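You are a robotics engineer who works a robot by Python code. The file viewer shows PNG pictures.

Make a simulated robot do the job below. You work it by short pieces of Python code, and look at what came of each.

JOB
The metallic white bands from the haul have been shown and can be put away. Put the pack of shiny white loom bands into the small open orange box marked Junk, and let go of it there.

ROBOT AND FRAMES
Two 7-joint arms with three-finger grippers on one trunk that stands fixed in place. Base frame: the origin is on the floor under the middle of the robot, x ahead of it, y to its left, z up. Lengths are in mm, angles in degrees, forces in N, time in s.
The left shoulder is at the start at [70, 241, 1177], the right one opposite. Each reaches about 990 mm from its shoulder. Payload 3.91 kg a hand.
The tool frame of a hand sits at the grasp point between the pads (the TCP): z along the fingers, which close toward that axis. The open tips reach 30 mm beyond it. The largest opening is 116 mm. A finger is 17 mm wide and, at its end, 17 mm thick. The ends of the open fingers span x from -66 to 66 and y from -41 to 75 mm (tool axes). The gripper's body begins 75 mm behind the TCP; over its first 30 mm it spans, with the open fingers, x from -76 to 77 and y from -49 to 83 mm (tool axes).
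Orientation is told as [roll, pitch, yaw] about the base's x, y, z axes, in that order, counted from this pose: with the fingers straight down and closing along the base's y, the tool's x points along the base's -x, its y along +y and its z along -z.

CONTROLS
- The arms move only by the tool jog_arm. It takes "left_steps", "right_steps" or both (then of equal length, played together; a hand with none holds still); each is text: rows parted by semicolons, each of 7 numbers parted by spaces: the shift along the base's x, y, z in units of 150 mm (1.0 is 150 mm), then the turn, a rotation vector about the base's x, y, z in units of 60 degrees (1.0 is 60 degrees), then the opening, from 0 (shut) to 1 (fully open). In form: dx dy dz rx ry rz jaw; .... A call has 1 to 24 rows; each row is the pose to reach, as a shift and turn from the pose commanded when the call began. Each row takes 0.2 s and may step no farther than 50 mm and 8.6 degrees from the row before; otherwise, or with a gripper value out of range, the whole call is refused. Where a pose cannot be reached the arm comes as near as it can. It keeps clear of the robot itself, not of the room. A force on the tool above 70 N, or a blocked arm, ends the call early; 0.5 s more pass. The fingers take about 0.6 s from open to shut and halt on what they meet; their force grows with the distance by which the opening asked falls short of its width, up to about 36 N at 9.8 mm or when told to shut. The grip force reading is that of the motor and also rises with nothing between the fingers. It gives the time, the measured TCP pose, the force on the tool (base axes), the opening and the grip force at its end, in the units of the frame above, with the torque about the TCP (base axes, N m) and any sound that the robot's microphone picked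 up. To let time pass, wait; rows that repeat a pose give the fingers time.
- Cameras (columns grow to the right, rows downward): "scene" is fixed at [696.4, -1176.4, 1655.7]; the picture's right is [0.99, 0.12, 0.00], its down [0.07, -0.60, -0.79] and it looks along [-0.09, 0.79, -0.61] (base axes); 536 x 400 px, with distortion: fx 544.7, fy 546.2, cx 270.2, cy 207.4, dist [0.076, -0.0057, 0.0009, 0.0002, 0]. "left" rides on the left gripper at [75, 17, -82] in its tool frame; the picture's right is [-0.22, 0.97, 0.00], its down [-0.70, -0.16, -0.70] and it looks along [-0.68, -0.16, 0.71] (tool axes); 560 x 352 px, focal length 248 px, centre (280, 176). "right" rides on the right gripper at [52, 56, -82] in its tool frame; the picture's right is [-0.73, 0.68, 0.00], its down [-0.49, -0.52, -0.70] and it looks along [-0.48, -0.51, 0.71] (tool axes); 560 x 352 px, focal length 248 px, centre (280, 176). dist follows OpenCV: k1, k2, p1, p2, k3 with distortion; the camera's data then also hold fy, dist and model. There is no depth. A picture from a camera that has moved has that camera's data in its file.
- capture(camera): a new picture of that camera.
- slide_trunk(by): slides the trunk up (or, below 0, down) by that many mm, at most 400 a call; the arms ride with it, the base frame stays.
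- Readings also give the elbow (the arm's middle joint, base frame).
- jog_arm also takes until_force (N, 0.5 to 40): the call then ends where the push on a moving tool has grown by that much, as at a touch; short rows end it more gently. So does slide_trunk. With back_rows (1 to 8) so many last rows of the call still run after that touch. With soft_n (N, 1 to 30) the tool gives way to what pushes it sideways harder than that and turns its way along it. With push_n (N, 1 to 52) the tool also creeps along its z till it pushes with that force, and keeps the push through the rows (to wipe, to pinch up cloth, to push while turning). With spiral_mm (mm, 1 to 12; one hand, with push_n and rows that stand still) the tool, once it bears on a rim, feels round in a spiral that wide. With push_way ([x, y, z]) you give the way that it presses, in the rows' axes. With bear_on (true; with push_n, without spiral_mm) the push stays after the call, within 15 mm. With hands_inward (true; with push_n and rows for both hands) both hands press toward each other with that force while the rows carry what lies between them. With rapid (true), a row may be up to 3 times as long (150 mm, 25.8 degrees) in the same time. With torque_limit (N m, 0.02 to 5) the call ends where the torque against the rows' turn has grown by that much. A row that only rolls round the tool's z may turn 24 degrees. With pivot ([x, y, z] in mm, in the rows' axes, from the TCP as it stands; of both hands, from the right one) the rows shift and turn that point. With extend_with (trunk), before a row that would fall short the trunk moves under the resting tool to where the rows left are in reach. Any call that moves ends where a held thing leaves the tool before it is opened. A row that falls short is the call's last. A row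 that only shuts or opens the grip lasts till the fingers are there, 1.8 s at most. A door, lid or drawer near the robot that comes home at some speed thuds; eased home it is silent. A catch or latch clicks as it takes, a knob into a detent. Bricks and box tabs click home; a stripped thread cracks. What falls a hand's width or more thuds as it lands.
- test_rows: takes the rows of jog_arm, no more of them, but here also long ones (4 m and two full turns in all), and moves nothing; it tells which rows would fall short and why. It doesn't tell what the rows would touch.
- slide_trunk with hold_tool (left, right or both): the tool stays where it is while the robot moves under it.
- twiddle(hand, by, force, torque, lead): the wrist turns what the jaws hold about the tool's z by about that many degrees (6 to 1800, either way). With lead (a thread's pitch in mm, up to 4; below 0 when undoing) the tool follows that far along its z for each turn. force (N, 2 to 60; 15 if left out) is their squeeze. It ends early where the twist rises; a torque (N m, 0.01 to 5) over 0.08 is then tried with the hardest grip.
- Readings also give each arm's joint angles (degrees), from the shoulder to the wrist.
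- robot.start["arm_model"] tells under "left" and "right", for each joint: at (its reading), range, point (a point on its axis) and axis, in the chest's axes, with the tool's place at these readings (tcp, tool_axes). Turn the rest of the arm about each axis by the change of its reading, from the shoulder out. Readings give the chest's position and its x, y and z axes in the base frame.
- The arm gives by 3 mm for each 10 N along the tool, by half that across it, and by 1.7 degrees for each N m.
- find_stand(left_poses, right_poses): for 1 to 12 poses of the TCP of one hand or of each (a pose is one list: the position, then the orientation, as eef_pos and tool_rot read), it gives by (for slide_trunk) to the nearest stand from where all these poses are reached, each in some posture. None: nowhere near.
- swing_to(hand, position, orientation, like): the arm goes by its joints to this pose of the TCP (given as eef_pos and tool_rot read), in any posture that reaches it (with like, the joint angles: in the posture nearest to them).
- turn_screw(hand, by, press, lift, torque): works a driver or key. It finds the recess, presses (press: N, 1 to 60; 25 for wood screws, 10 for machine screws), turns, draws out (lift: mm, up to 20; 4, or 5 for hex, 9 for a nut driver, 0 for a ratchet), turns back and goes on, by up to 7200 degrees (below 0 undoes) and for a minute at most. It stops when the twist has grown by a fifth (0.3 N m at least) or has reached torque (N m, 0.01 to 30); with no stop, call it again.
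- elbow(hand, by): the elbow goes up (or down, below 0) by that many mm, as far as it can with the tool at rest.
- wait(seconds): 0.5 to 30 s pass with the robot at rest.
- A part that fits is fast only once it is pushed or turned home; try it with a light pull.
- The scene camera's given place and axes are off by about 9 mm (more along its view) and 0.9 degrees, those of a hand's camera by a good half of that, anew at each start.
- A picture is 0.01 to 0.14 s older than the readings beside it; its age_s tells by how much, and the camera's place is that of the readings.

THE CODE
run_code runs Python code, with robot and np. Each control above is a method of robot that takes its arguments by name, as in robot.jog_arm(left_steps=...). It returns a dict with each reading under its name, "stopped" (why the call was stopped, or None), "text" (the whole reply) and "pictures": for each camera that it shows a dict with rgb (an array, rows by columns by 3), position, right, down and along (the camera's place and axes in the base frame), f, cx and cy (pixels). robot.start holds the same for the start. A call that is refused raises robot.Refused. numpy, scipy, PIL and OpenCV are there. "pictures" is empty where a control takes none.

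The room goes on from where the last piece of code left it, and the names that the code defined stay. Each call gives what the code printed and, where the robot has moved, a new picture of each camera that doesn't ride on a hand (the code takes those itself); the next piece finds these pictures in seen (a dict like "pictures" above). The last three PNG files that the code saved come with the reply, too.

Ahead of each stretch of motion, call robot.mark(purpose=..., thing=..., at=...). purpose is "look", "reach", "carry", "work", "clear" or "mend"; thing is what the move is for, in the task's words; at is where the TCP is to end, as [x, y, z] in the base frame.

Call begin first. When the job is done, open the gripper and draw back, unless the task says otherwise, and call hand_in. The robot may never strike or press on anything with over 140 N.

Request:
begin()

```text
The code runs in /workdir/runs/start0.
t: 0.0
left_eef_pos: [591.4, 23.6, 1144.2]
left_tool_rot: [0.2, 0.1, 0.0]
left_force: [0.5, 0.8, -0.1]
left_wrist_torque: [0.01, -0.01, -0.03]
left_gripper_width: 116.0
left_grip_force: 0.2
left_joint angles: [152.4, -2.0, 28.7, 87.5, 10.4, -79.7, 54.0]
left_elbow: [267.2, 211.1, 1492.2]
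right_eef_pos: [449.3, -568.1, 1088.5]
right_tool_rot: [0.0, 0.0, 0.0]
right_force: [-0.2, -0.2, -0.8]
right_wrist_torque: [-0.01, -0.02, -0.04]
right_gripper_width: 116.3
right_grip_force: 0.0
right_joint angles: [159.6, 7.7, -43.6, 104.7, 28.2, -65.1, -31.7]
right_elbow: [216.6, -311.5, 1510.5]
trunk travel left (down, up): [-714.0, 126.0]
chest position: [4.7, -1.3, 1176.2]
chest axes: [[1.0, 0.0, -0.0035], [0.0, 1.0, 0.0015], [0.0035, -0.0015, 1.0]]
at 0 s; pictures: scene
```

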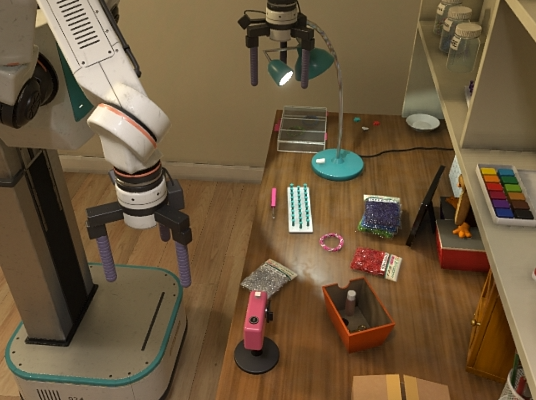

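```python
from PIL import Image
import cv2
def save(p,name,scale=2,crop=None):
    im=Image.fromarray(p['rgb'])
    if crop: im=im.crop(crop)
    im=im.resize((int(im.width*scale),int(im.height*scale)),Image.BICUBIC); im.save(name)
print(robot.start.keys())
s=robot.capture(camera='scene'); print(s['text'])
S=s['pictures']['scene']; print({k:v for k,v in S.items() if k!='rgb'})
save(S,'s.png',4,(220,160,500,400))
L=robot.capture(camera='left')['pictures']['left']; R=robot.capture(camera='right')['pictures']['right']
save(L,'l.png'); save(R,'r.png')
print({k:v for k,v in L.items() if k!='rgb'});print({k:v for k,v in R.items() if k!='rgb'})
print(robot.start['arm_model'])
```

```text
dict_keys(['stopped', 'text', 't', 'left_eef_pos', 'left_tool_rot', 'left_force', 'left_wrist_torque', 'left_gripper_width', 'left_grip_force', 'left_joint angles', 'left_elbow', 'right_eef_pos', 'right_tool_rot', 'right_force', 'right_wrist_torque', 'right_gripper_width', 'right_grip_force', 'right_joint angles', 'right_elbow', 'trunk travel left (down, up)', 'chest position', 'chest axes', 'pictures', 'arm_model'])
taken
{'position': array([  696.4, -1176.4,  1655.7]), 'right': array([0.9931, 0.1171, 0.    ]), 'down': array([ 0.0713, -0.6044, -0.7935]), 'along': array([-0.0929,  0.788 , -0.6086]), 'f': 544.7, 'cx': 270.2, 'cy': 207.4, 'fy': 546.2, 'dist': array([ 0.076 , -0.0057,  0.0009,  0.0002,  0.    ]), 'model': 'radial', 'age_s': 0.055}
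{'position': array([ 517.6,   38.7, 1226.5]), 'right': array([2.235e-01, 9.747e-01, 9.000e-04]), 'down': array([ 0.696 , -0.1602,  0.7   ]), 'along': array([ 0.6824, -0.1558, -0.7142]), 'f': 247.5, 'cx': 280.0, 'cy': 176.0, 'age_s': 0.036}
{'position': array([ 397.3, -512.5, 1171.4]), 'right': array([0.7316, 0.6818, 0.0009]), 'down': array([ 0.4873, -0.5239,  0.6986]), 'along': array([ 0.4767, -0.5107, -0.7155]), 'f': 247.5, 'cx': 280.0, 'cy': 176.0, 'age_s': 0.035}
{'left': {'at': [152.45, -2.01, 28.69, 87.53, 10.43, -79.68, 54.02], 'range': [[-66.0, 170.0], [-23.0, 147.0], [-147.0, 147.0], [2.0, 144.0], [-164.0, 164.0], [-164.0, 164.0], [-172.0, 172.0]], 'point': [[65.8, 166.8, 0.4], [65.8, 242.7, 0.2], [116.8, 239.0, 98.8], [260.9, 214.6, 315.2], [373.3, 154.2, 297.4], [582.9, 26.5, 197.0], [583.2, 26.4, 142.0]], 'axis': [[0.0, -1.0, 0.0015], [-0.8882, 0.0007, 0.4594], [-0.4591, 0.0338, -0.8877], [0.4405, 0.8764, -0.1945], [-0.7905, 0.4813, 0.3787], [-0.7038, -0.5077, 0.4969], [-0.0061, 0.002, 1.0]], 'slides': [False, False, False, False, False, False, False], 'tcp': [584.3, 26.1, -28.0], 'tool_axes': [[-1.0, 0.0, -0.0061], [0.0, 1.0, -0.002], [0.0061, -0.002, -1.0]]}, 'right': {'at': [159.64, 7.72, -43.56, 104.74, 28.19, -65.07, -31.73], 'range': [[-66.0, 170.0], [-23.0, 147.0], [-147.0, 147.0], [2.0, 144.0], [-164.0, 164.0], [-164.0, 164.0], [-172.0, 172.0]], 'point': [[65.8, -163.3, 0.9], [65.8, -239.2, 1.0], [103.8, -254.0, 104.3], [213.3, -310.7, 334.4], [296.8, -398.7, 290.9], [440.0, -565.0, 142.1], [440.4, -565.1, 87.1]], 'axis': [[0.0, -1.0, 0.0015], [0.9387, -0.0005, -0.3446], [0.3415, -0.133, 0.9304], [0.6805, 0.7178, -0.1472], [0.5401, -0.6271, -0.5613], [-0.4518, -0.7378, -0.5016], [0.0067, -0.0022, -1.0]], 'slides': [False, False, False, False, False, False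, False], 'tcp': [441.5, -565.5, -82.9], 'tool_axes': [[-1.0, -0.0004, -0.0067], [-0.0004, 1.0, -0.0022], [0.0067, -0.0022, -1.0]]}}
at 0 s; pictures: s.png, l.png, r.png
```

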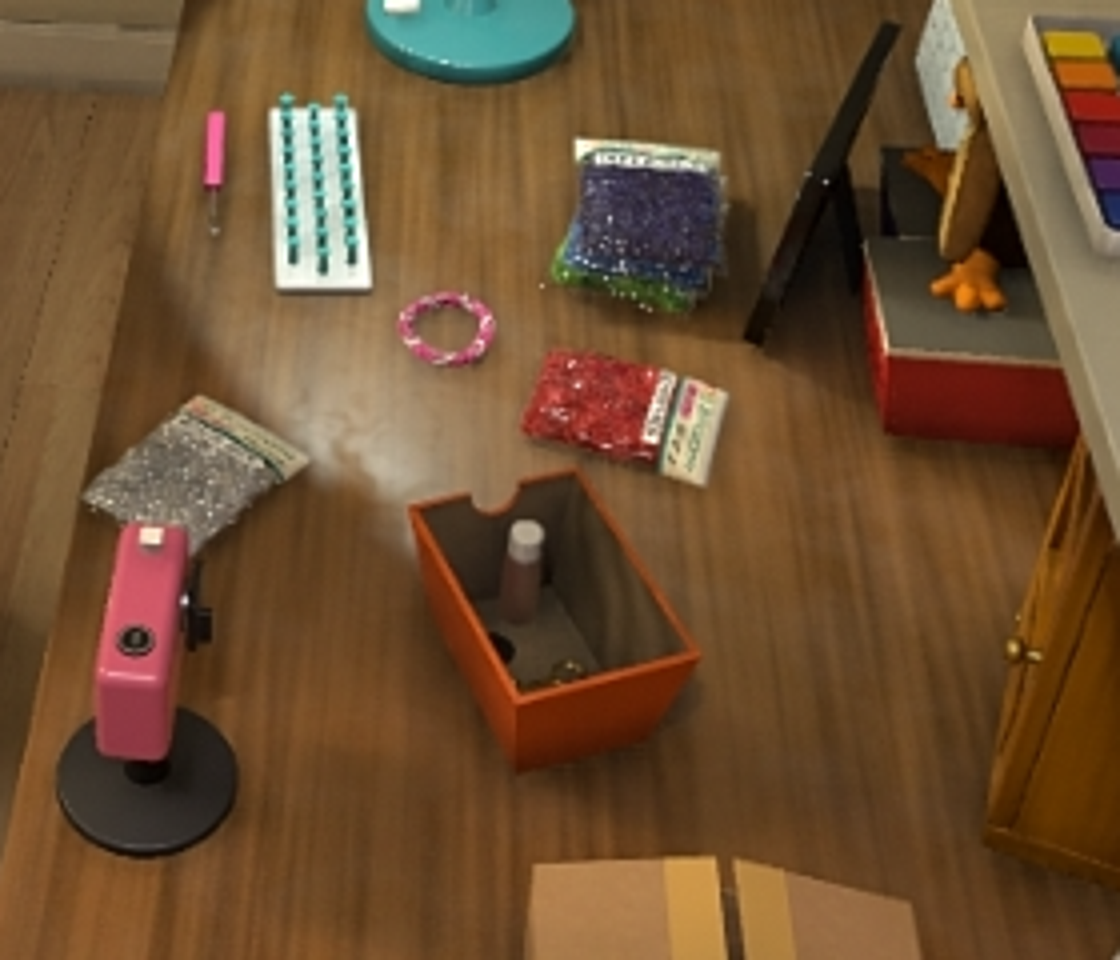

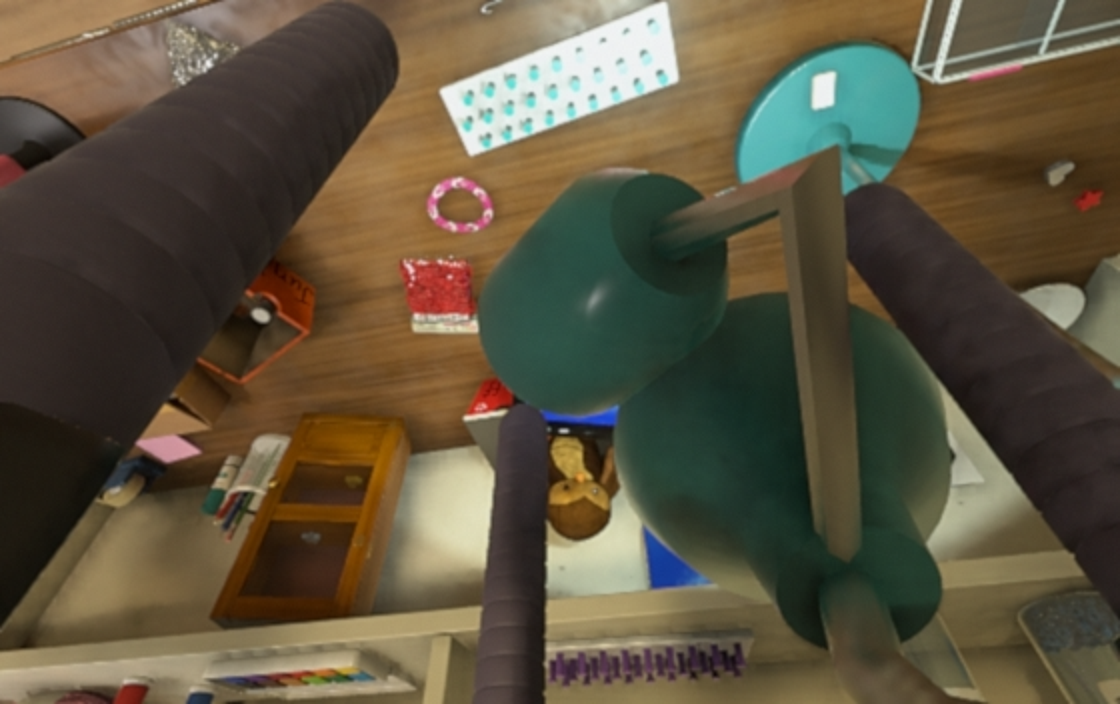

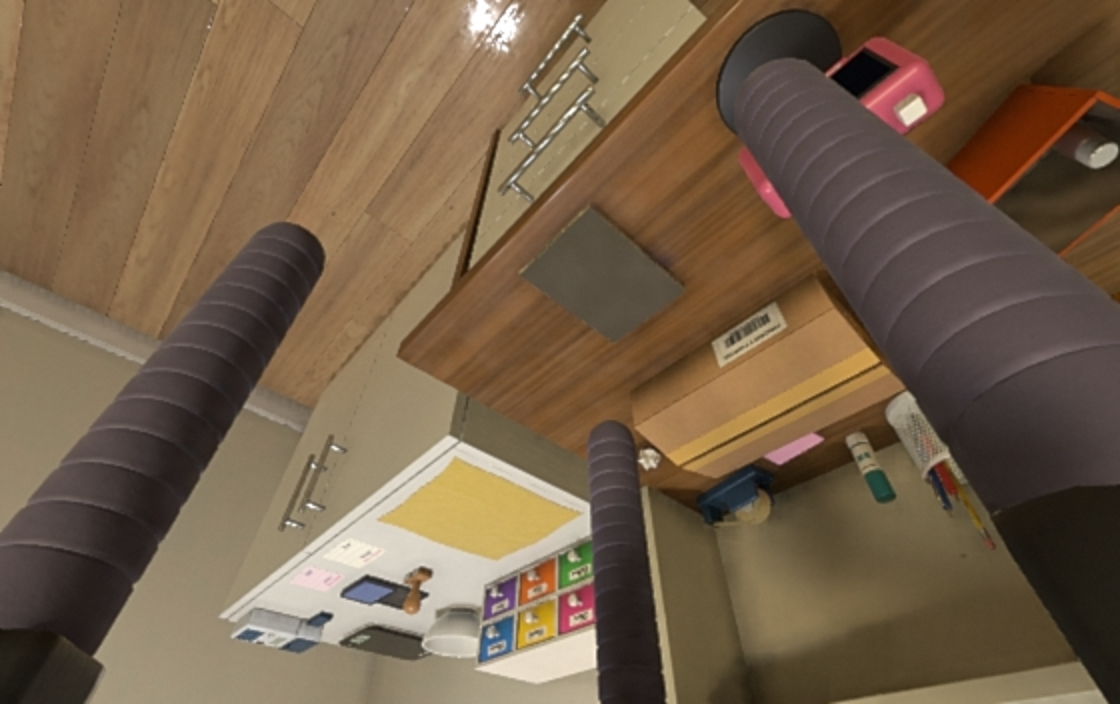

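```python
def ray(p,u,v):
    if 'dist' in p:
        K=np.array([[p['f'],0,p['cx']],[0,p['fy'],p['cy']],[0,0,1]])
        x,y=cv2.undistortPoints(np.array([[[u,v]]],float),K,np.array(p['dist']))[0,0]
    else: x,y=(u-p['cx'])/p['f'],(v-p['cy'])/p['f']
    d=p['right']*x+p['down']*y+p['along']; return np.array(p['position'],float),d/np.linalg.norm(d)
def onz(p,u,v,z):
    o,d=ray(p,u,v); return o+d*(z-o[2])/d[2]
def tri(*rs):
    A=np.zeros((3,3));b=np.zeros(3)
    for o,d in rs:
        M=np.eye(3)-np.outer(d,d);A+=M;b+=M@o
    x=np.linalg.solve(A,b); return x.round(1),[round(np.linalg.norm(np.cross(x-o,d)),1) for o,d in rs]
def proj(p,X):
    X=np.atleast_2d(X).astype(float)-p['position']
    c=np.stack([X@p['right'],X@p['down'],X@p['along']],1)
    K=np.array([[p['f'],0,p['cx']],[0,p.get('fy',p['f']),p['cy']],[0,0,1]])
    return cv2.projectPoints(c,np.zeros(3),np.zeros(3),K,np.array(p.get('dist',np.zeros(5))))[0][:,0]
sc=lambda u,v:(220+u/4-.375,160+v/4-.375)
h=lambda u,v:(u/2-.25,v/2-.25)
for n,a,b in [('loom1',(280,287),(440,90)),('loom2',(371,286),(470,155)),('loom3',(355,108),(678,82)),('loom4',(270,108),(666,2)),('brace',(447,329),(460,205)),('red',(708,486),(412,332)),('red2',(523,430),(402,260)),('bottle',(526,533),(260,314)),('boxc',(577,471),(307,333)),('boxc2',(699,655),(241,382)),('hook',(214,234),(484,9))]:
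    print(n,tri(ray(S,*sc(*a)),ray(L,*h(*b))))
for n,a,b in [('bottle',(526,533),(1102,154)),('btn',(152,535),(912,108)),('boxc',(411,507),(1098,92))]:
    print(n,tri(ray(S,*sc(*a)),ray(R,*h(*b))))
save(S,'s.png',10,(232,245,312,325))
save(S,'s2.png',9,(310,265,410,360))
save(L,'l.png',6,(0,0,180,200))
```

```text
loom1 (array([625.3, -97.2, 750.8]), [np.float64(5.7), np.float64(5.7)])
loom2 (array([684.2, -91. , 753.3]), [np.float64(6.5), np.float64(6.5)])
loom3 (array([662.8, 106.6, 753.8]), [np.float64(7.8), np.float64(7.8)])
loom4 (array([602.7, 101.5, 751.4]), [np.float64(8.1), np.float64(8.1)])
brace (array([ 733.7, -120.8,  748.1]), [np.float64(6.2), np.float64(6.2)])
red (array([ 886. , -243.7,  751.2]), [np.float64(5.5), np.float64(5.5)])
red2 (array([ 781.4, -208.7,  750. ]), [np.float64(6.5), np.float64(6.5)])
bottle (array([ 776.2, -355.6,  813.6]), [np.float64(5.2), np.float64(5.2)])
boxc (array([ 803.9, -313.9,  822.6]), [np.float64(6.7), np.float64(6.7)])
boxc2 (array([ 858.6, -436. ,  823.5]), [np.float64(5.0), np.float64(5.0)])
hook (array([577.1, -40.8, 744.9]), [np.float64(6.7), np.float64(6.7)])
bottle (array([ 772.5, -360.4,  821.8]), [np.float64(4.7), np.float64(4.7)])
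btn (array([ 590. , -455.4,  895.3]), [np.float64(4.4), np.float64(4.4)])
boxc (array([ 712.2, -357.9,  830.7]), [np.float64(4.6), np.float64(4.6)])
at 0 s; pictures: s.png, s2.png, l.png
```

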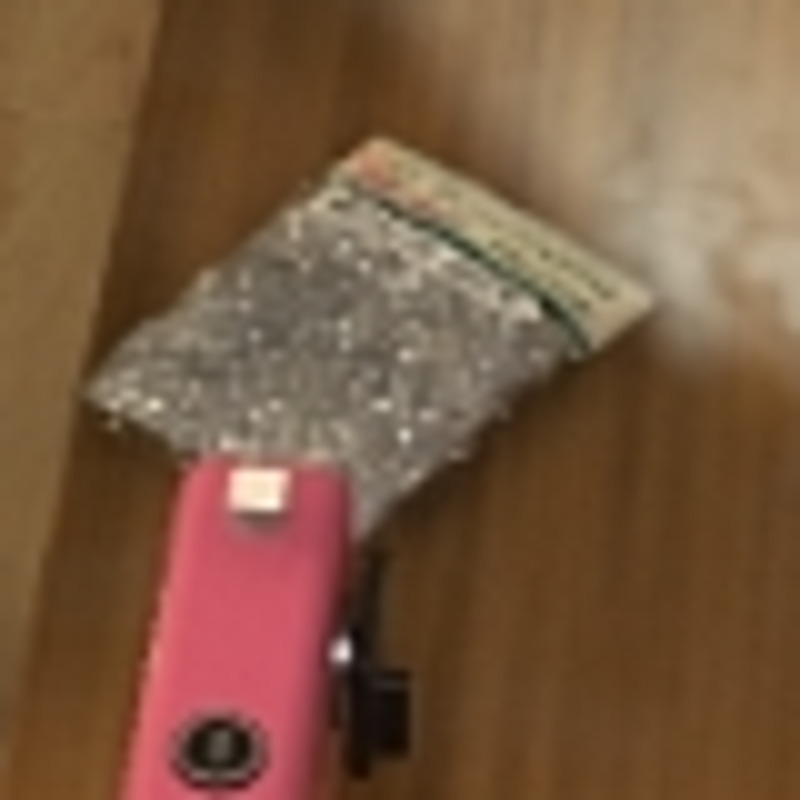

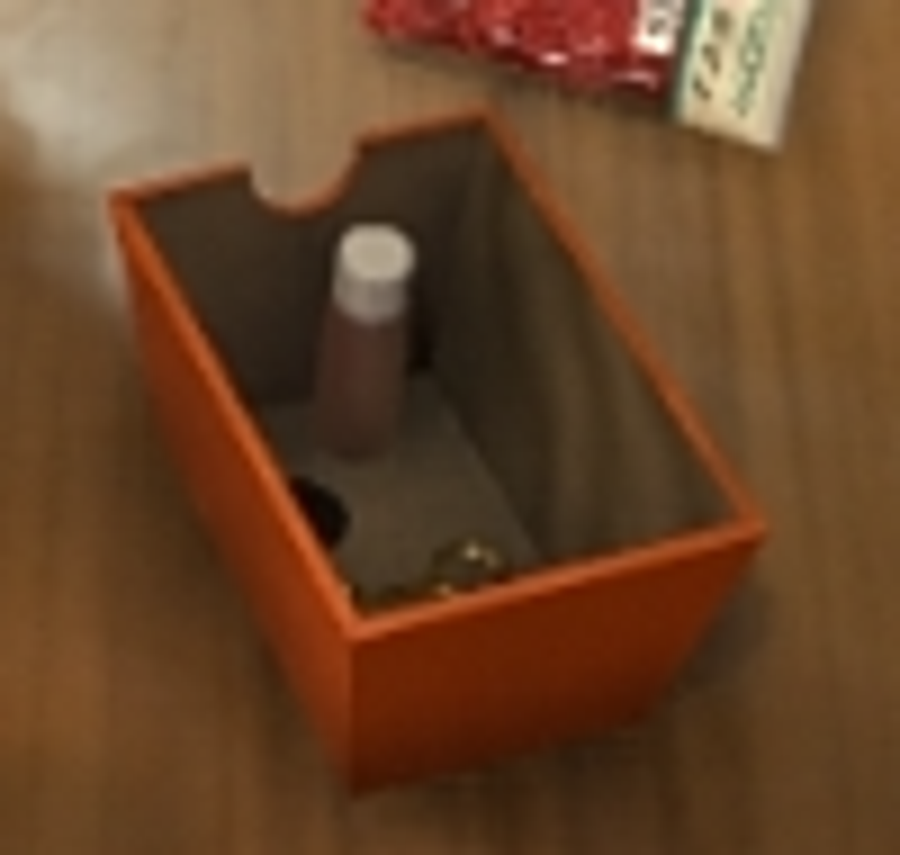

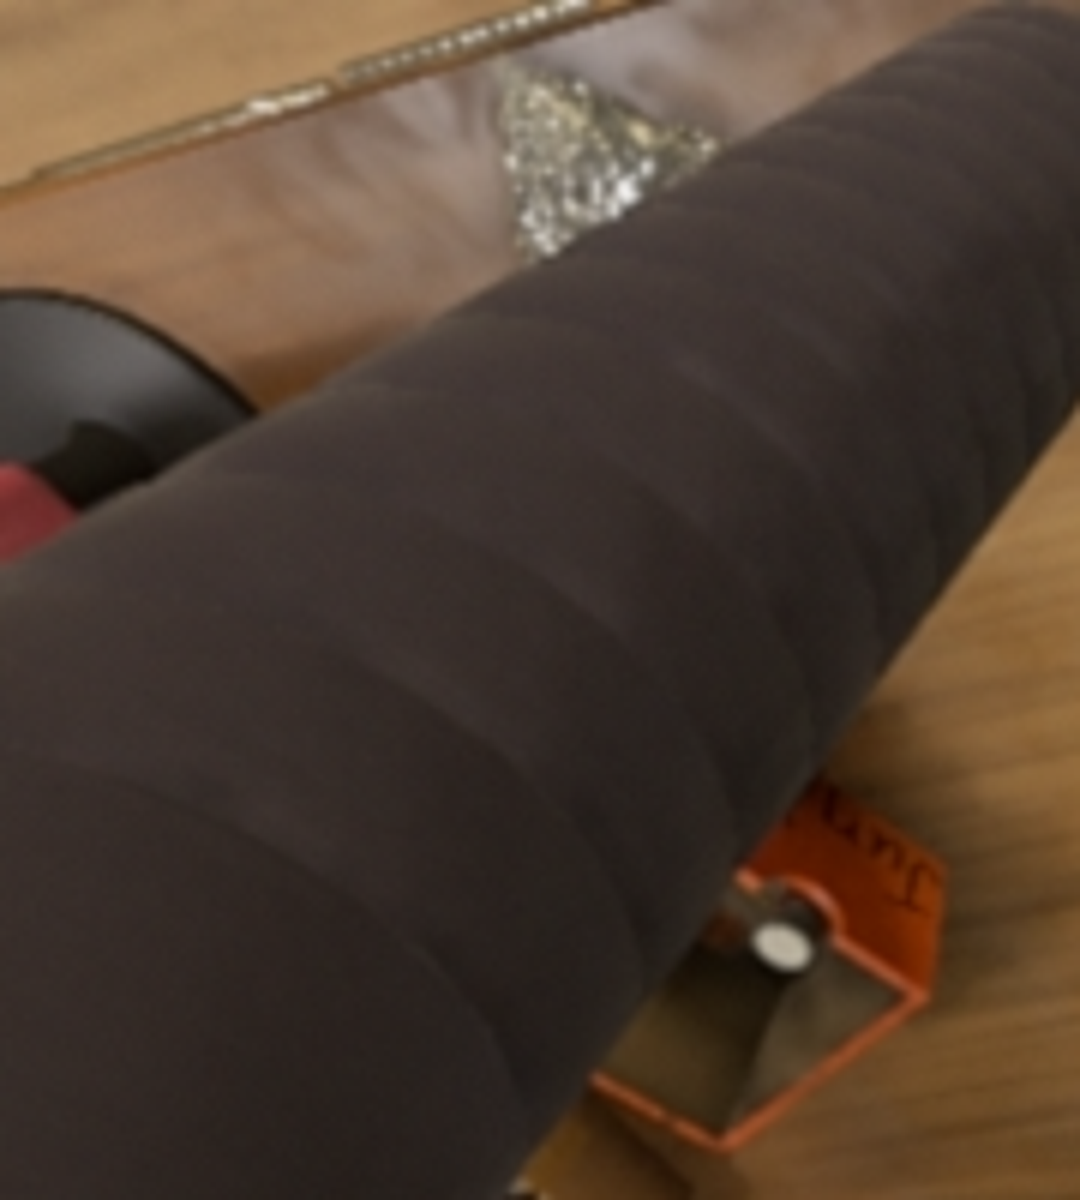

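```python
c1=lambda u,v:(232+u/10-.45,245+v/10-.45)
c2=lambda u,v:(310+u/9-.44,265+v/9-.44)
P=[onz(S,*c1(*a),750) for a in [(378,137),(658,300),(82,397),(365,540),(332,177),(588,358)]]
for p in P: print(p.round())
print(np.linalg.norm(P[0]-P[1]),np.linalg.norm(P[0]-P[2]), np.degrees(np.arctan2(*(P[0]-P[2])[1::-1])),np.degrees(np.arctan2(*(P[1]-P[0])[1::-1])))
B=[onz(S,*c2(*a),826) for a in [(108,190),(486,102),(768,525),(355,640)]]
for i in range(4): print(B[i].round(),np.linalg.norm(B[i]-B[i-1]),np.degrees(np.arctan2(*(B[i]-B[i-1])[1::-1])))
for a in [(355,795),(650,712)]: print(onz(S,*c2(*a),745))
for a in [(358,440),(315,515),(470,565),(435,375)]: print('in',onz(S,*c2(*a),750))
for a in [(122,525),(188,527),(98,680),(172,680)]: print('cam',onz(S,*sc(*a),890))
print(onz(S,*sc(147,780),750))
```

```text
[ 580. -205.  750.]
[ 652. -253.  750.]
[ 522. -300.  750.]
[ 593. -336.  750.]
[ 570. -221.  750.]
[ 637. -274.  750.]
86.40255399205162 110.7718529606624 58.780120195206266 -33.56131263064265
[ 709. -357.  826.] 137.5475189109313 114.59571683162366
[ 797. -318.  826.] 96.64909988711821 24.343772462347324
[ 854. -440.  826.] 135.35913623668873 -64.75992220316762
[ 766. -483.  826.] 98.18640244586938 -154.37022014461672
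[ 772.69205907 -458.56939466  745.        ]
[ 839.51867645 -427.03650898  745.        ]
in [ 773.02228974 -358.323939    750.        ]
in [ 762.90298312 -382.90283227  750.        ]
in [ 799.04109596 -393.53164559  750.        ]
in [ 791.67209688 -335.17134769  750.        ]
cam [ 571.97695533 -450.64571554  890.        ]
cam [ 603.64373349 -448.24904785  890.        ]
cam [ 575.15092892 -544.84271391  890.        ]
cam [ 607.89832362 -541.02310451  890.        ]
[ 587.35125623 -489.12067692  750.        ]
at 0 s; pictures: none, as the robot has not moved
```

```python
from scipy.spatial.transform import Rotation as Rot
cur={'p':np.array(robot.start['right_eef_pos'],float),'R':Rot.from_euler('xyz',robot.start['right_tool_rot'],degrees=True)}
def rows_of(poses):
    out=[]
    for p,Rr,j in poses:
        d=(np.array(p)-cur['p'])/150; rv=(Rr*cur['R'].inv()).as_rotvec(degrees=True)/60
        out.append(' '.join('%.5f'%x for x in [*d,*rv,j]))
    return '; '.join(out)
def show(r):
    print({k:r[k] for k in r if k.startswith('right') or k in('stopped','t') or 'sound' in k})
def go(poses,**kw):
    r=robot.jog_arm(right_steps=rows_of(poses),**kw)
    if r['stopped'] or kw.get('push_n'):
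        cur['p']=np.array(r['right_eef_pos'],float);cur['R']=Rot.from_euler('xyz',r['right_tool_rot'],degrees=True)
    else: cur['p']=np.array(poses[-1][0],float);cur['R']=poses[-1][1]
    print('\n'.join(l for l in r['text'].split('\n') if not l.startswith('left'))); return r
def curve(ctrl,R1,j0,j1,n):
    pts=[cur['p']]+[np.array(c,float) for c in ctrl]; rv=(R1*cur['R'].inv()).as_rotvec(); out=[]
    for i in range(1,n+1):
        t=i/n; s=t*t*(3-2*t); q=list(pts)
        while len(q)>1: q=[a+(b-a)*s for a,b in zip(q,q[1:])]
        out.append((q[0],Rot.from_rotvec(rv*s)*cur['R'],j0+(j1-j0)*s))
    return out
Rz=lambda a:Rot.from_euler('z',a,degrees=True)
ps=curve([(520,-330,1060),(562,-265,895)],Rz(28),1,1,14)
print(robot.test_rows(right_steps=rows_of(ps))['text'])
robot.mark(purpose='reach',thing='pack of shiny white loom bands',at=[562,-265,895])
r=go(ps)
R1=robot.capture(camera='right')['pictures']['right']; save(R1,'r.png',2.5)
```

```text
every row is in reach
t: 3.9
right_eef_pos: [560.3, -263.4, 896.2]
right_tool_rot: [0.0, -0.2, 28.0]
right_force: [0.0, 0.8, 0.3]
right_wrist_torque: [-0.01, 0.02, 0.01]
right_gripper_width: 116.3
right_grip_force: 0.0
right_joint angles: [140.0, -7.1, -8.0, 110.2, 29.9, -36.8, -37.6]
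right_elbow: [331.3, -199.8, 1442.2]
right joints allow a turn about the tool's z of: [50.0, -210.0]
trunk travel left (down, up): [-714.0, 126.0]
chest position: [4.0, 0.3, 1176.1]
chest axes: [[1.0, 0.0, -0.0041], [0.0, 1.0, 0.0005], [0.0041, -0.0005, 1.0]]
at 4 s; pictures: scene, r.png
```

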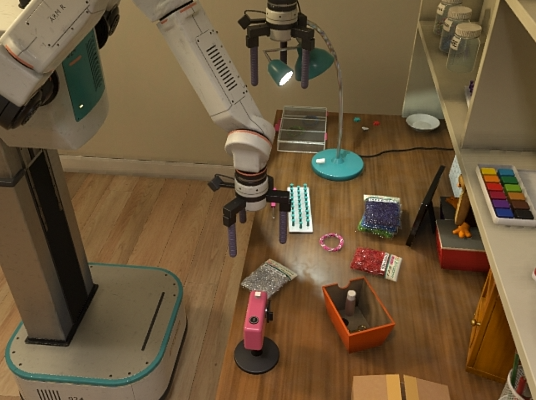

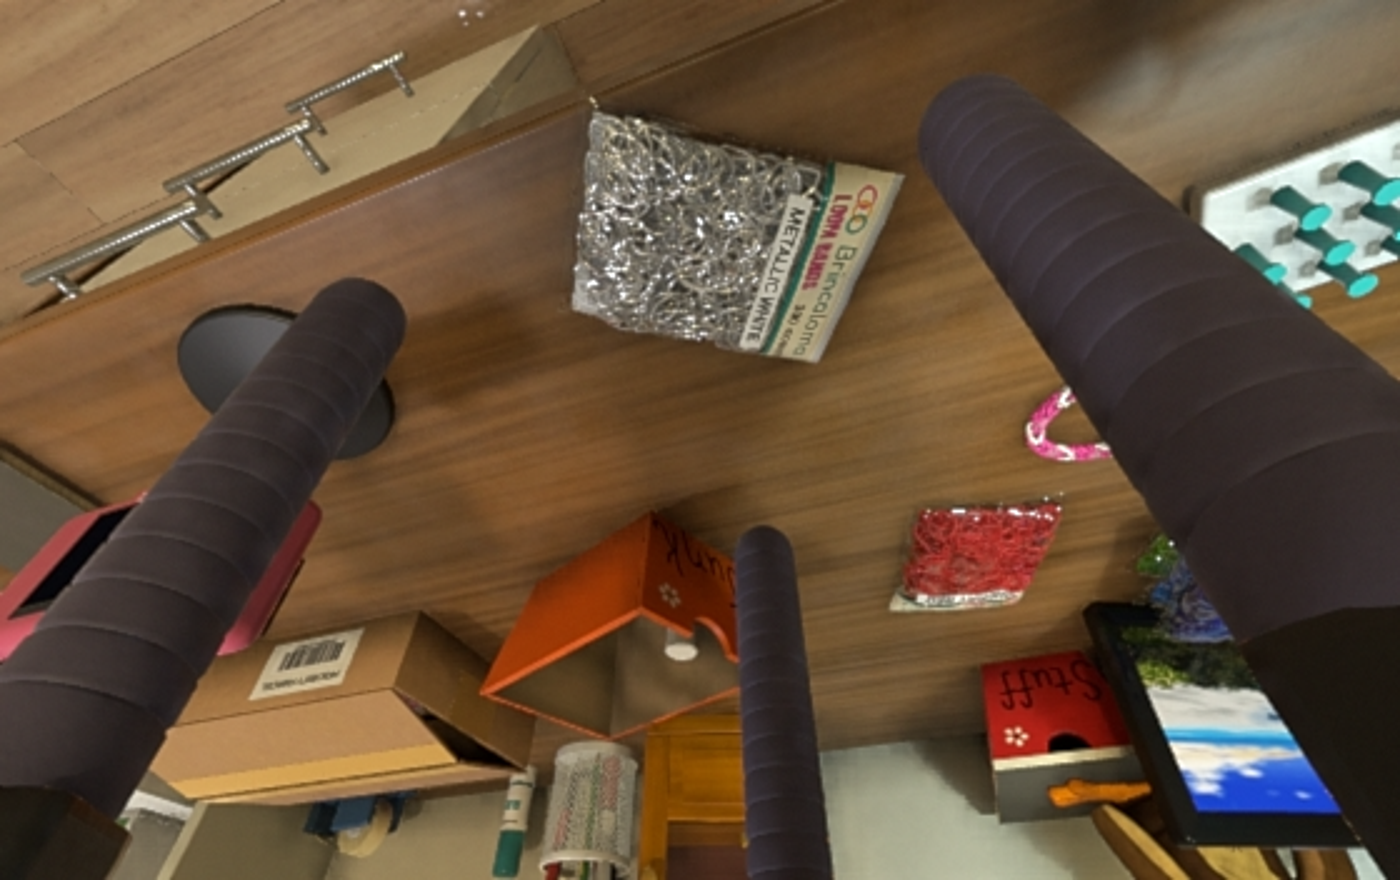

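```python
def avg(cam,n=6):
    ps=[robot.capture(camera=cam)['pictures'][cam] for _ in range(n)]
    p=dict(ps[0]); p['rgb']=np.mean([q['rgb'] for q in ps],0).round().astype(np.uint8); return p
R1=avg('right',4)
save(R1,'a.png',8,(220,30,370,155))
save(R1,'b.png',8,(180,195,320,305))
save(R1,'c.png',6,(345,40,560,260))
```

```text
at 4 s; pictures: a.png, b.png, c.png
```

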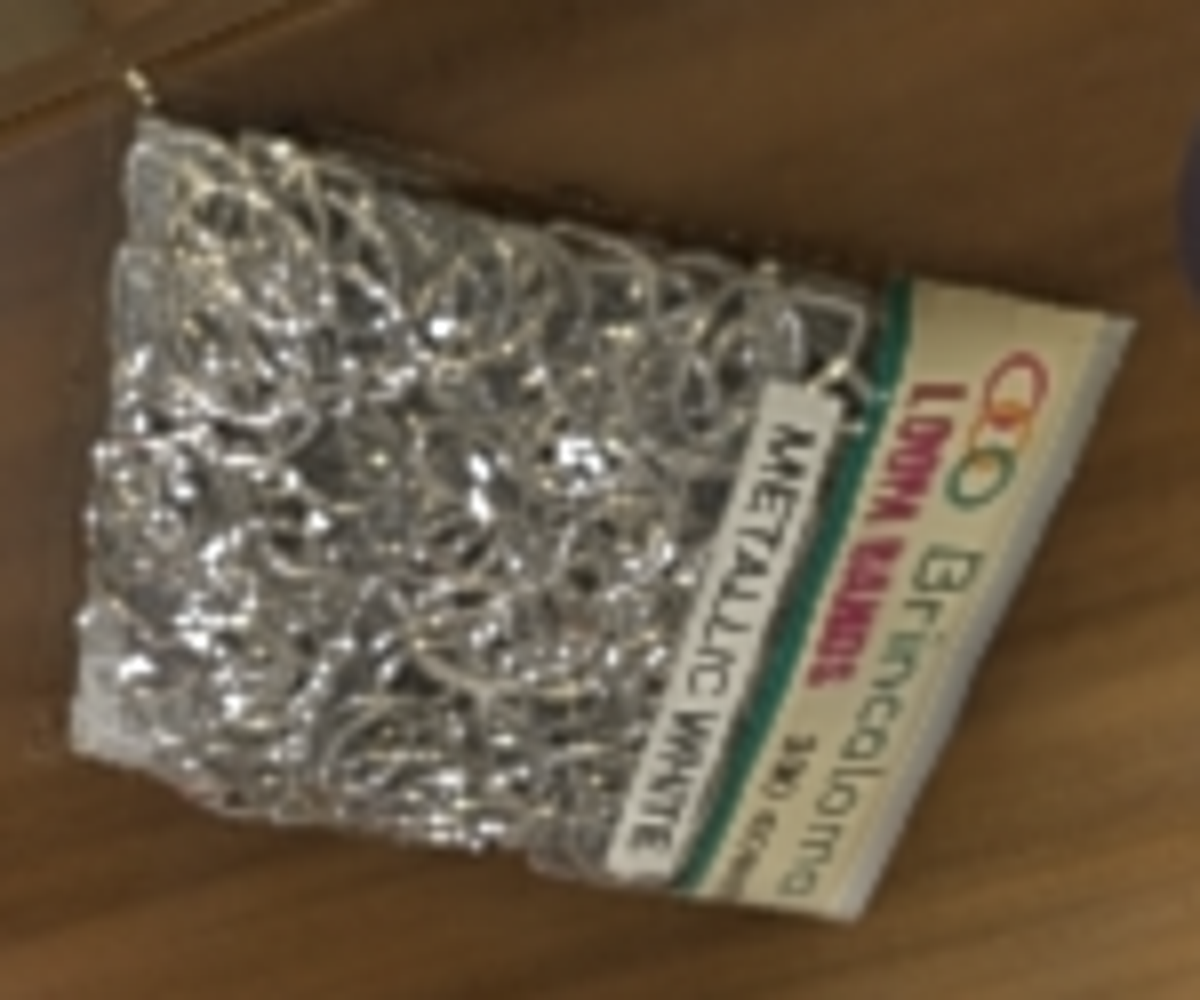

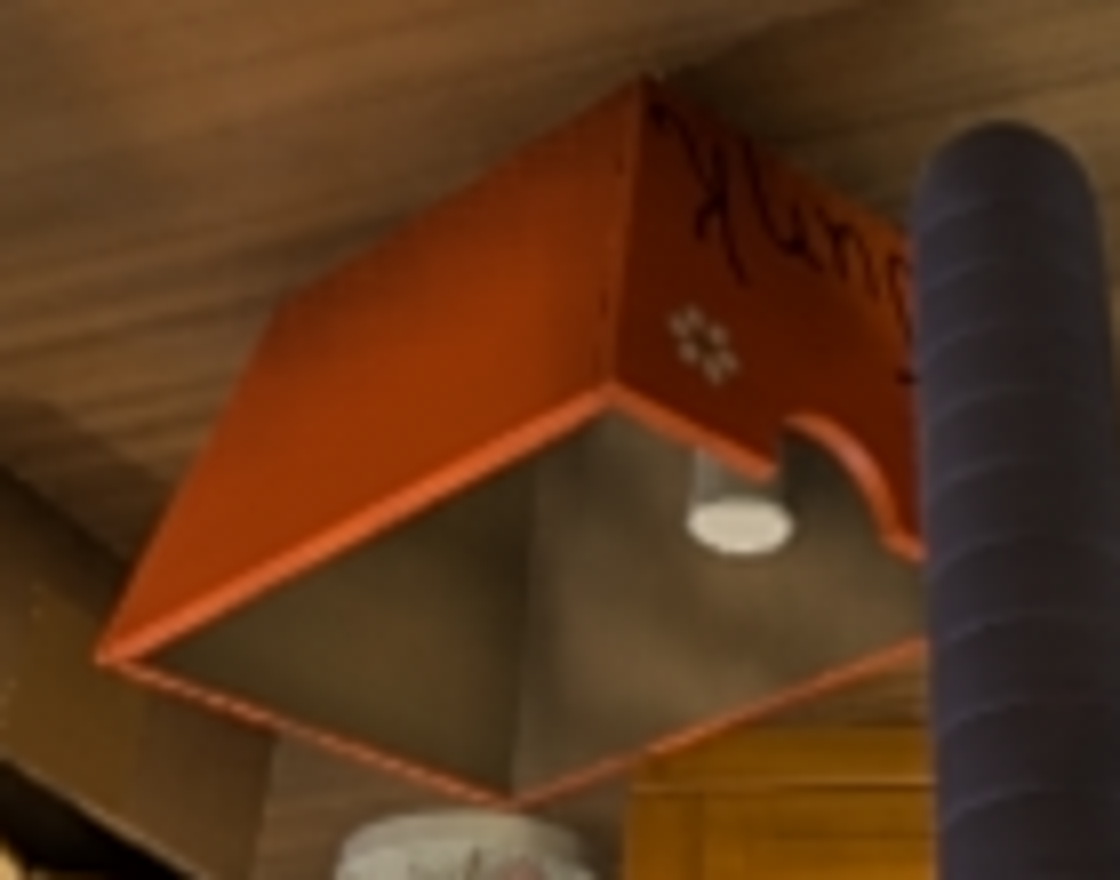

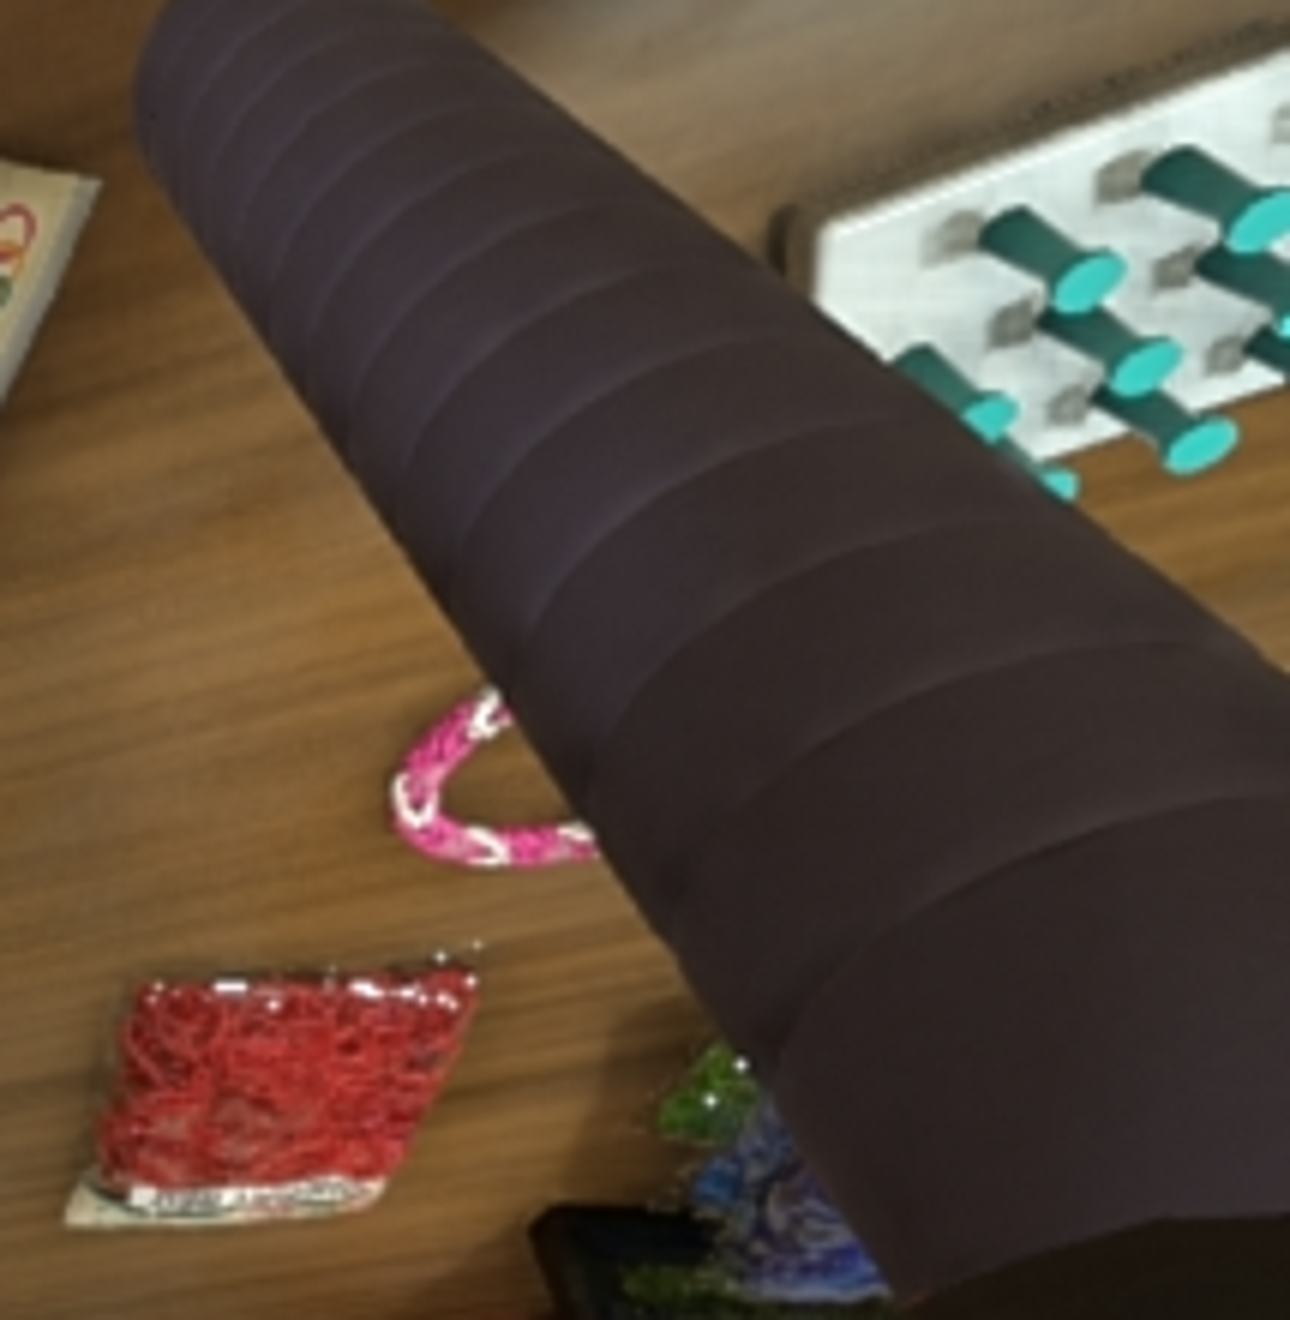

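```python
S1=avg('scene',4)
T0=np.diag([-1.,1,-1])
def toolR(rot): return Rot.from_euler('xyz',rot,degrees=True).as_matrix()@T0
def fing(pos,rot,w=116.3,z=21.5):
    rr=w/2+8.5
    return np.array([np.array(pos)+toolR(rot)@np.array([rr*np.cos(a),rr*np.sin(a),z]) for a in np.radians([90,210,330])])
def over(p,pts,name,scale,crop):
    im=Image.fromarray(p['rgb']).crop(crop); im=np.array(im.resize((int(im.width*scale),int(im.height*scale)),Image.BICUBIC))
    for u,v in proj(p,pts): cv2.circle(im,(int(round((u+.5-crop[0])*scale)),int(round((v+.5-crop[1])*scale))),3,(0,255,0),-1)
    Image.fromarray(im).save(name)
r1=r
st=robot.start
over(S1,fing(r['right_eef_pos'],r['right_tool_rot']),'a.png',10,(215,195,305,270))
over(S,fing(st['right_eef_pos'],st['right_tool_rot']),'b.png',9,(90,215,205,300))
over(R1,np.vstack([fing(r['right_eef_pos'],r['right_tool_rot'],z=z) for z in (21.5,0,-20,-40)]),'c.png',2.5,(0,0,560,352))
```

```text
at 4 s; pictures: a.png, b.png, c.png
```

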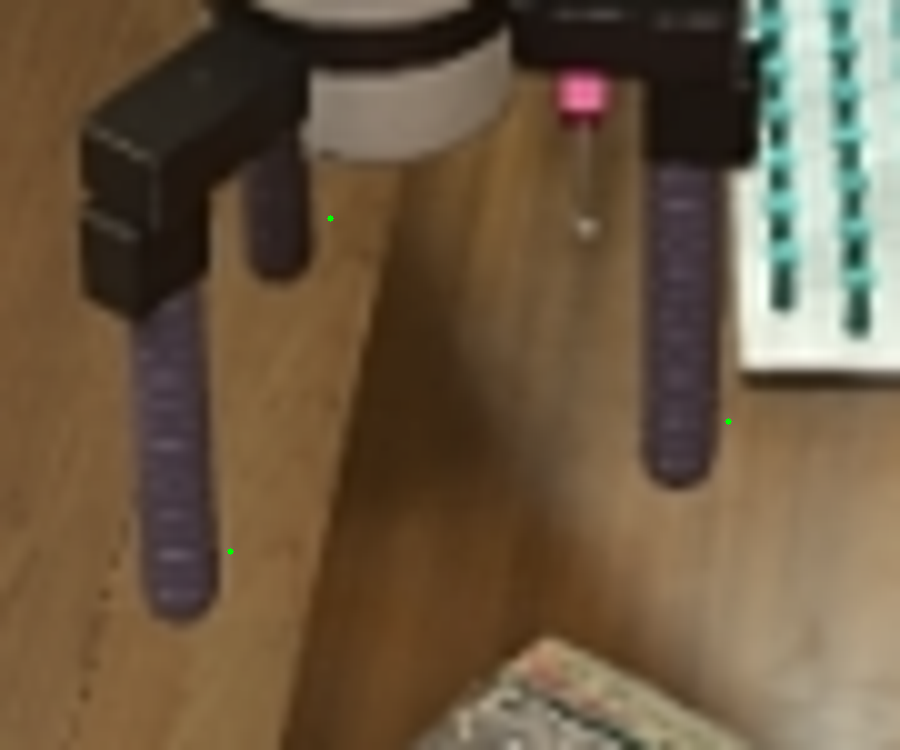

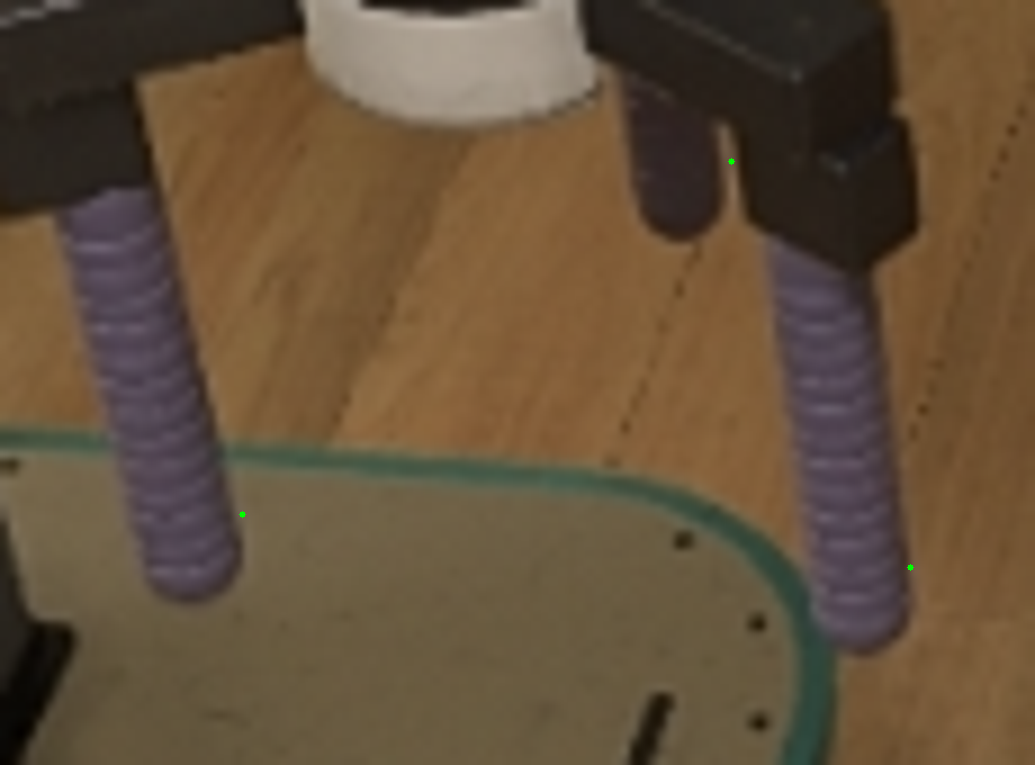

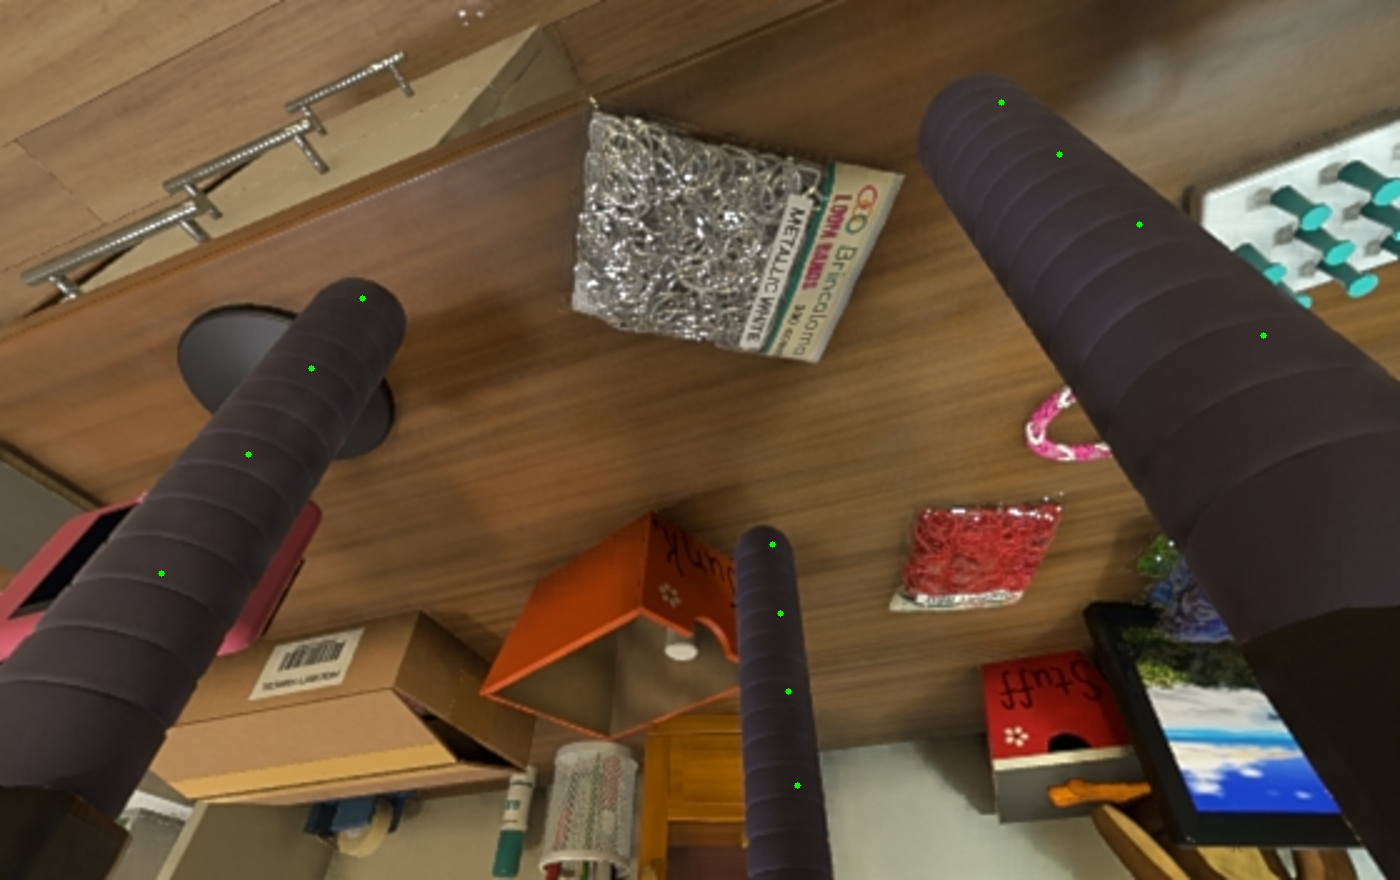

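```python
from scipy.optimize import least_squares
cr=lambda x0,y0,s:(lambda u,v:(x0+u/s-.5,y0+v/s-.5))
ra=cr(220,30,8); rb=cr(180,195,8); rc=cr(345,40,6); rf=cr(0,0,2.5); lz=cr(0,0,6); sa=cr(215,195,10); sb=cr(90,215,9)
def adj(p,x):
    M=np.stack([p['right'],p['down'],p['along']],1); q=dict(p)
    q['position']=p['position']+M@x[:3]; M2=M@Rot.from_rotvec(np.radians(x[3:6])).as_matrix()
    q['right'],q['down'],q['along']=M2.T; return q
obs={
'h1':[('S',c1(378,137)),('R1',ra(1137,316))],
'h2':[('S',c1(658,300)),('R1',ra(856,922))],
'g1':[('S',c1(335,180)),('R1',ra(897,278))],
'g2':[('S',c1(588,355)),('R1',ra(682,888))],
'b1':[('S',c1(84,397)),('R1',ra(140,120)),('L',lz(497,62))],
'B0':[('S',c2(108,190)),('R1',rb(610,383))],
'B1':[('S',c2(486,102)),('L',lz(929,993))],
'B2':[('S',c2(768,527)),('R1',rb(512,812)),('L',lz(727,1150))],
'B3':[('S',c2(355,640)),('R1',rb(94,658))],
'F3':[('S',c2(355,797)),('R1',rb(280,305))],
'F0':[('R',h(1023,84)),('R1',rb(644,73))],
'bot':[('S',c2(376,252)),('R1',rb(740,525)),('L',lz(782,945)),('R',h(1102,154))],
'loom1':[('S',sa(743,369)),('L',h(440,90)),('R1',rc(818,228))],
'loom2':[('S',sc(371,286)),('L',h(470,155))],
'loom3':[('S',sc(355,108)),('L',h(678,82))],
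'loom4':[('S',sc(270,108)),('L',h(666,2))],
'brace':[('S',sc(447,329)),('L',h(460,205))],
'red':[('S',c2(778,153)),('L',h(412,332)),('R1',rc(65,1226))],
'btn':[('S',c1(258,487)),('R',h(912,108))],
}
f1=fing(r1['right_eef_pos'],r1['right_tool_rot']); f0=fing(st['right_eef_pos'],st['right_tool_rot'])
known=[(f1[0],sa(278,249)),(f1[1],sa(678,453)),(f1[2],sa(179,586)),(f0[0],sb(680,198)),(f0[1],sb(860,605)),(f0[2],sb(191,554))]
sil={0:[(920,150),(935,100),(975,75),(1010,82),(1100,152),(1250,262),(1390,372),(970,245),(1065,390),(1180,555),(1235,635)],
2:[(355,278),(395,298),(405,325),(320,295),(215,412),(100,545),(5,660),(330,470),(250,600),(170,730)],
1:[(763,525),(737,555),(792,550),(740,660),(748,870),(808,680),(830,870)]}
names=list(obs); raw={'S':S,'L':L,'R':R,'R1':R1}
X0=np.array([tri(*[ray(raw[c],*uv) for c,uv in obs[n]])[0] for n in names])
zax=toolR(r1['right_tool_rot'])[:,2]; ss=np.linspace(0,100,201)
def cams(x): return {'S':adj(S,x[:6]),'L':adj(L,x[6:12]),'R':adj(R,x[12:18]),'R1':adj(R1,x[12:18])}
def res(x):
    C=cams(x); X=x[20:].reshape(-1,3); o=[]
    for n,Xi in zip(names,X):
        for c,uv in obs[n]: o+=list((proj(C[c],Xi)[0]-uv)/.5)
    for Xi,uv in known: o+=list((proj(C['S'],Xi)[0]-uv)/.5)
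    for k in sil:
        for uv in sil[k]:
            oo,d=ray(C['R1'],*rf(*uv)); c=f1[k]-ss[:,None]*zax
            o.append(np.min(np.linalg.norm(np.cross(c-oo,d),axis=1)-(8.5+x[18]+x[19]*ss/100))/.5)
    o+=list(x[:20]/np.array([6,6,9,.6,.6,.6]+[3,3,5,.35,.35,.35]*2+[.3,2]))
    return np.array(o)
sol=least_squares(res,np.r_[np.zeros(20),X0.ravel()],loss='soft_l1'); xc=sol.x
print(xc[:20].round(2),np.sqrt(np.mean(sol.fun**2)),np.abs(sol.fun).max())
XX=dict(zip(names,xc[20:].reshape(-1,3)))
for n in names: print(n,XX[n].round(1))
C=cams(xc)
```

```text
[ 0.52 -2.27  1.42  0.23  0.52  0.17  0.23 -0.05  1.37  0.03  0.15  0.01
  3.24 -3.11 -3.51  0.15 -0.33  0.03 -0.32  0.36] 0.7302067632163036 6.91131636246439
h1 [ 590.4 -193.   750. ]
h2 [ 663.4 -241.   750.8]
g1 [ 574.6 -218.3  756.6]
g2 [ 648.3 -262.7  752.1]
b1 [ 533.7 -290.   752.4]
B0 [ 718.2 -346.7  825.1]
B1 [ 807.8 -305.5  824.4]
B2 [ 864.5 -431.5  825.5]
B3 [ 774.9 -472.5  824.5]
F3 [ 781.6 -454.2  750.3]
F0 [ 735.3 -352.6  753.3]
bot [ 781.3 -350.4  816.1]
loom1 [630.7 -93.5 756.4]
loom2 [690.1 -87.1 757.8]
loom3 [669.7 109.4 758.8]
loom4 [609.9 103.6 758.4]
brace [ 739.6 -116.9  751.7]
red [ 891.4 -239.1  752.5]
btn [ 594.7 -446.7  891.4]
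at 4 s; pictures: none, as the robot has not moved
```

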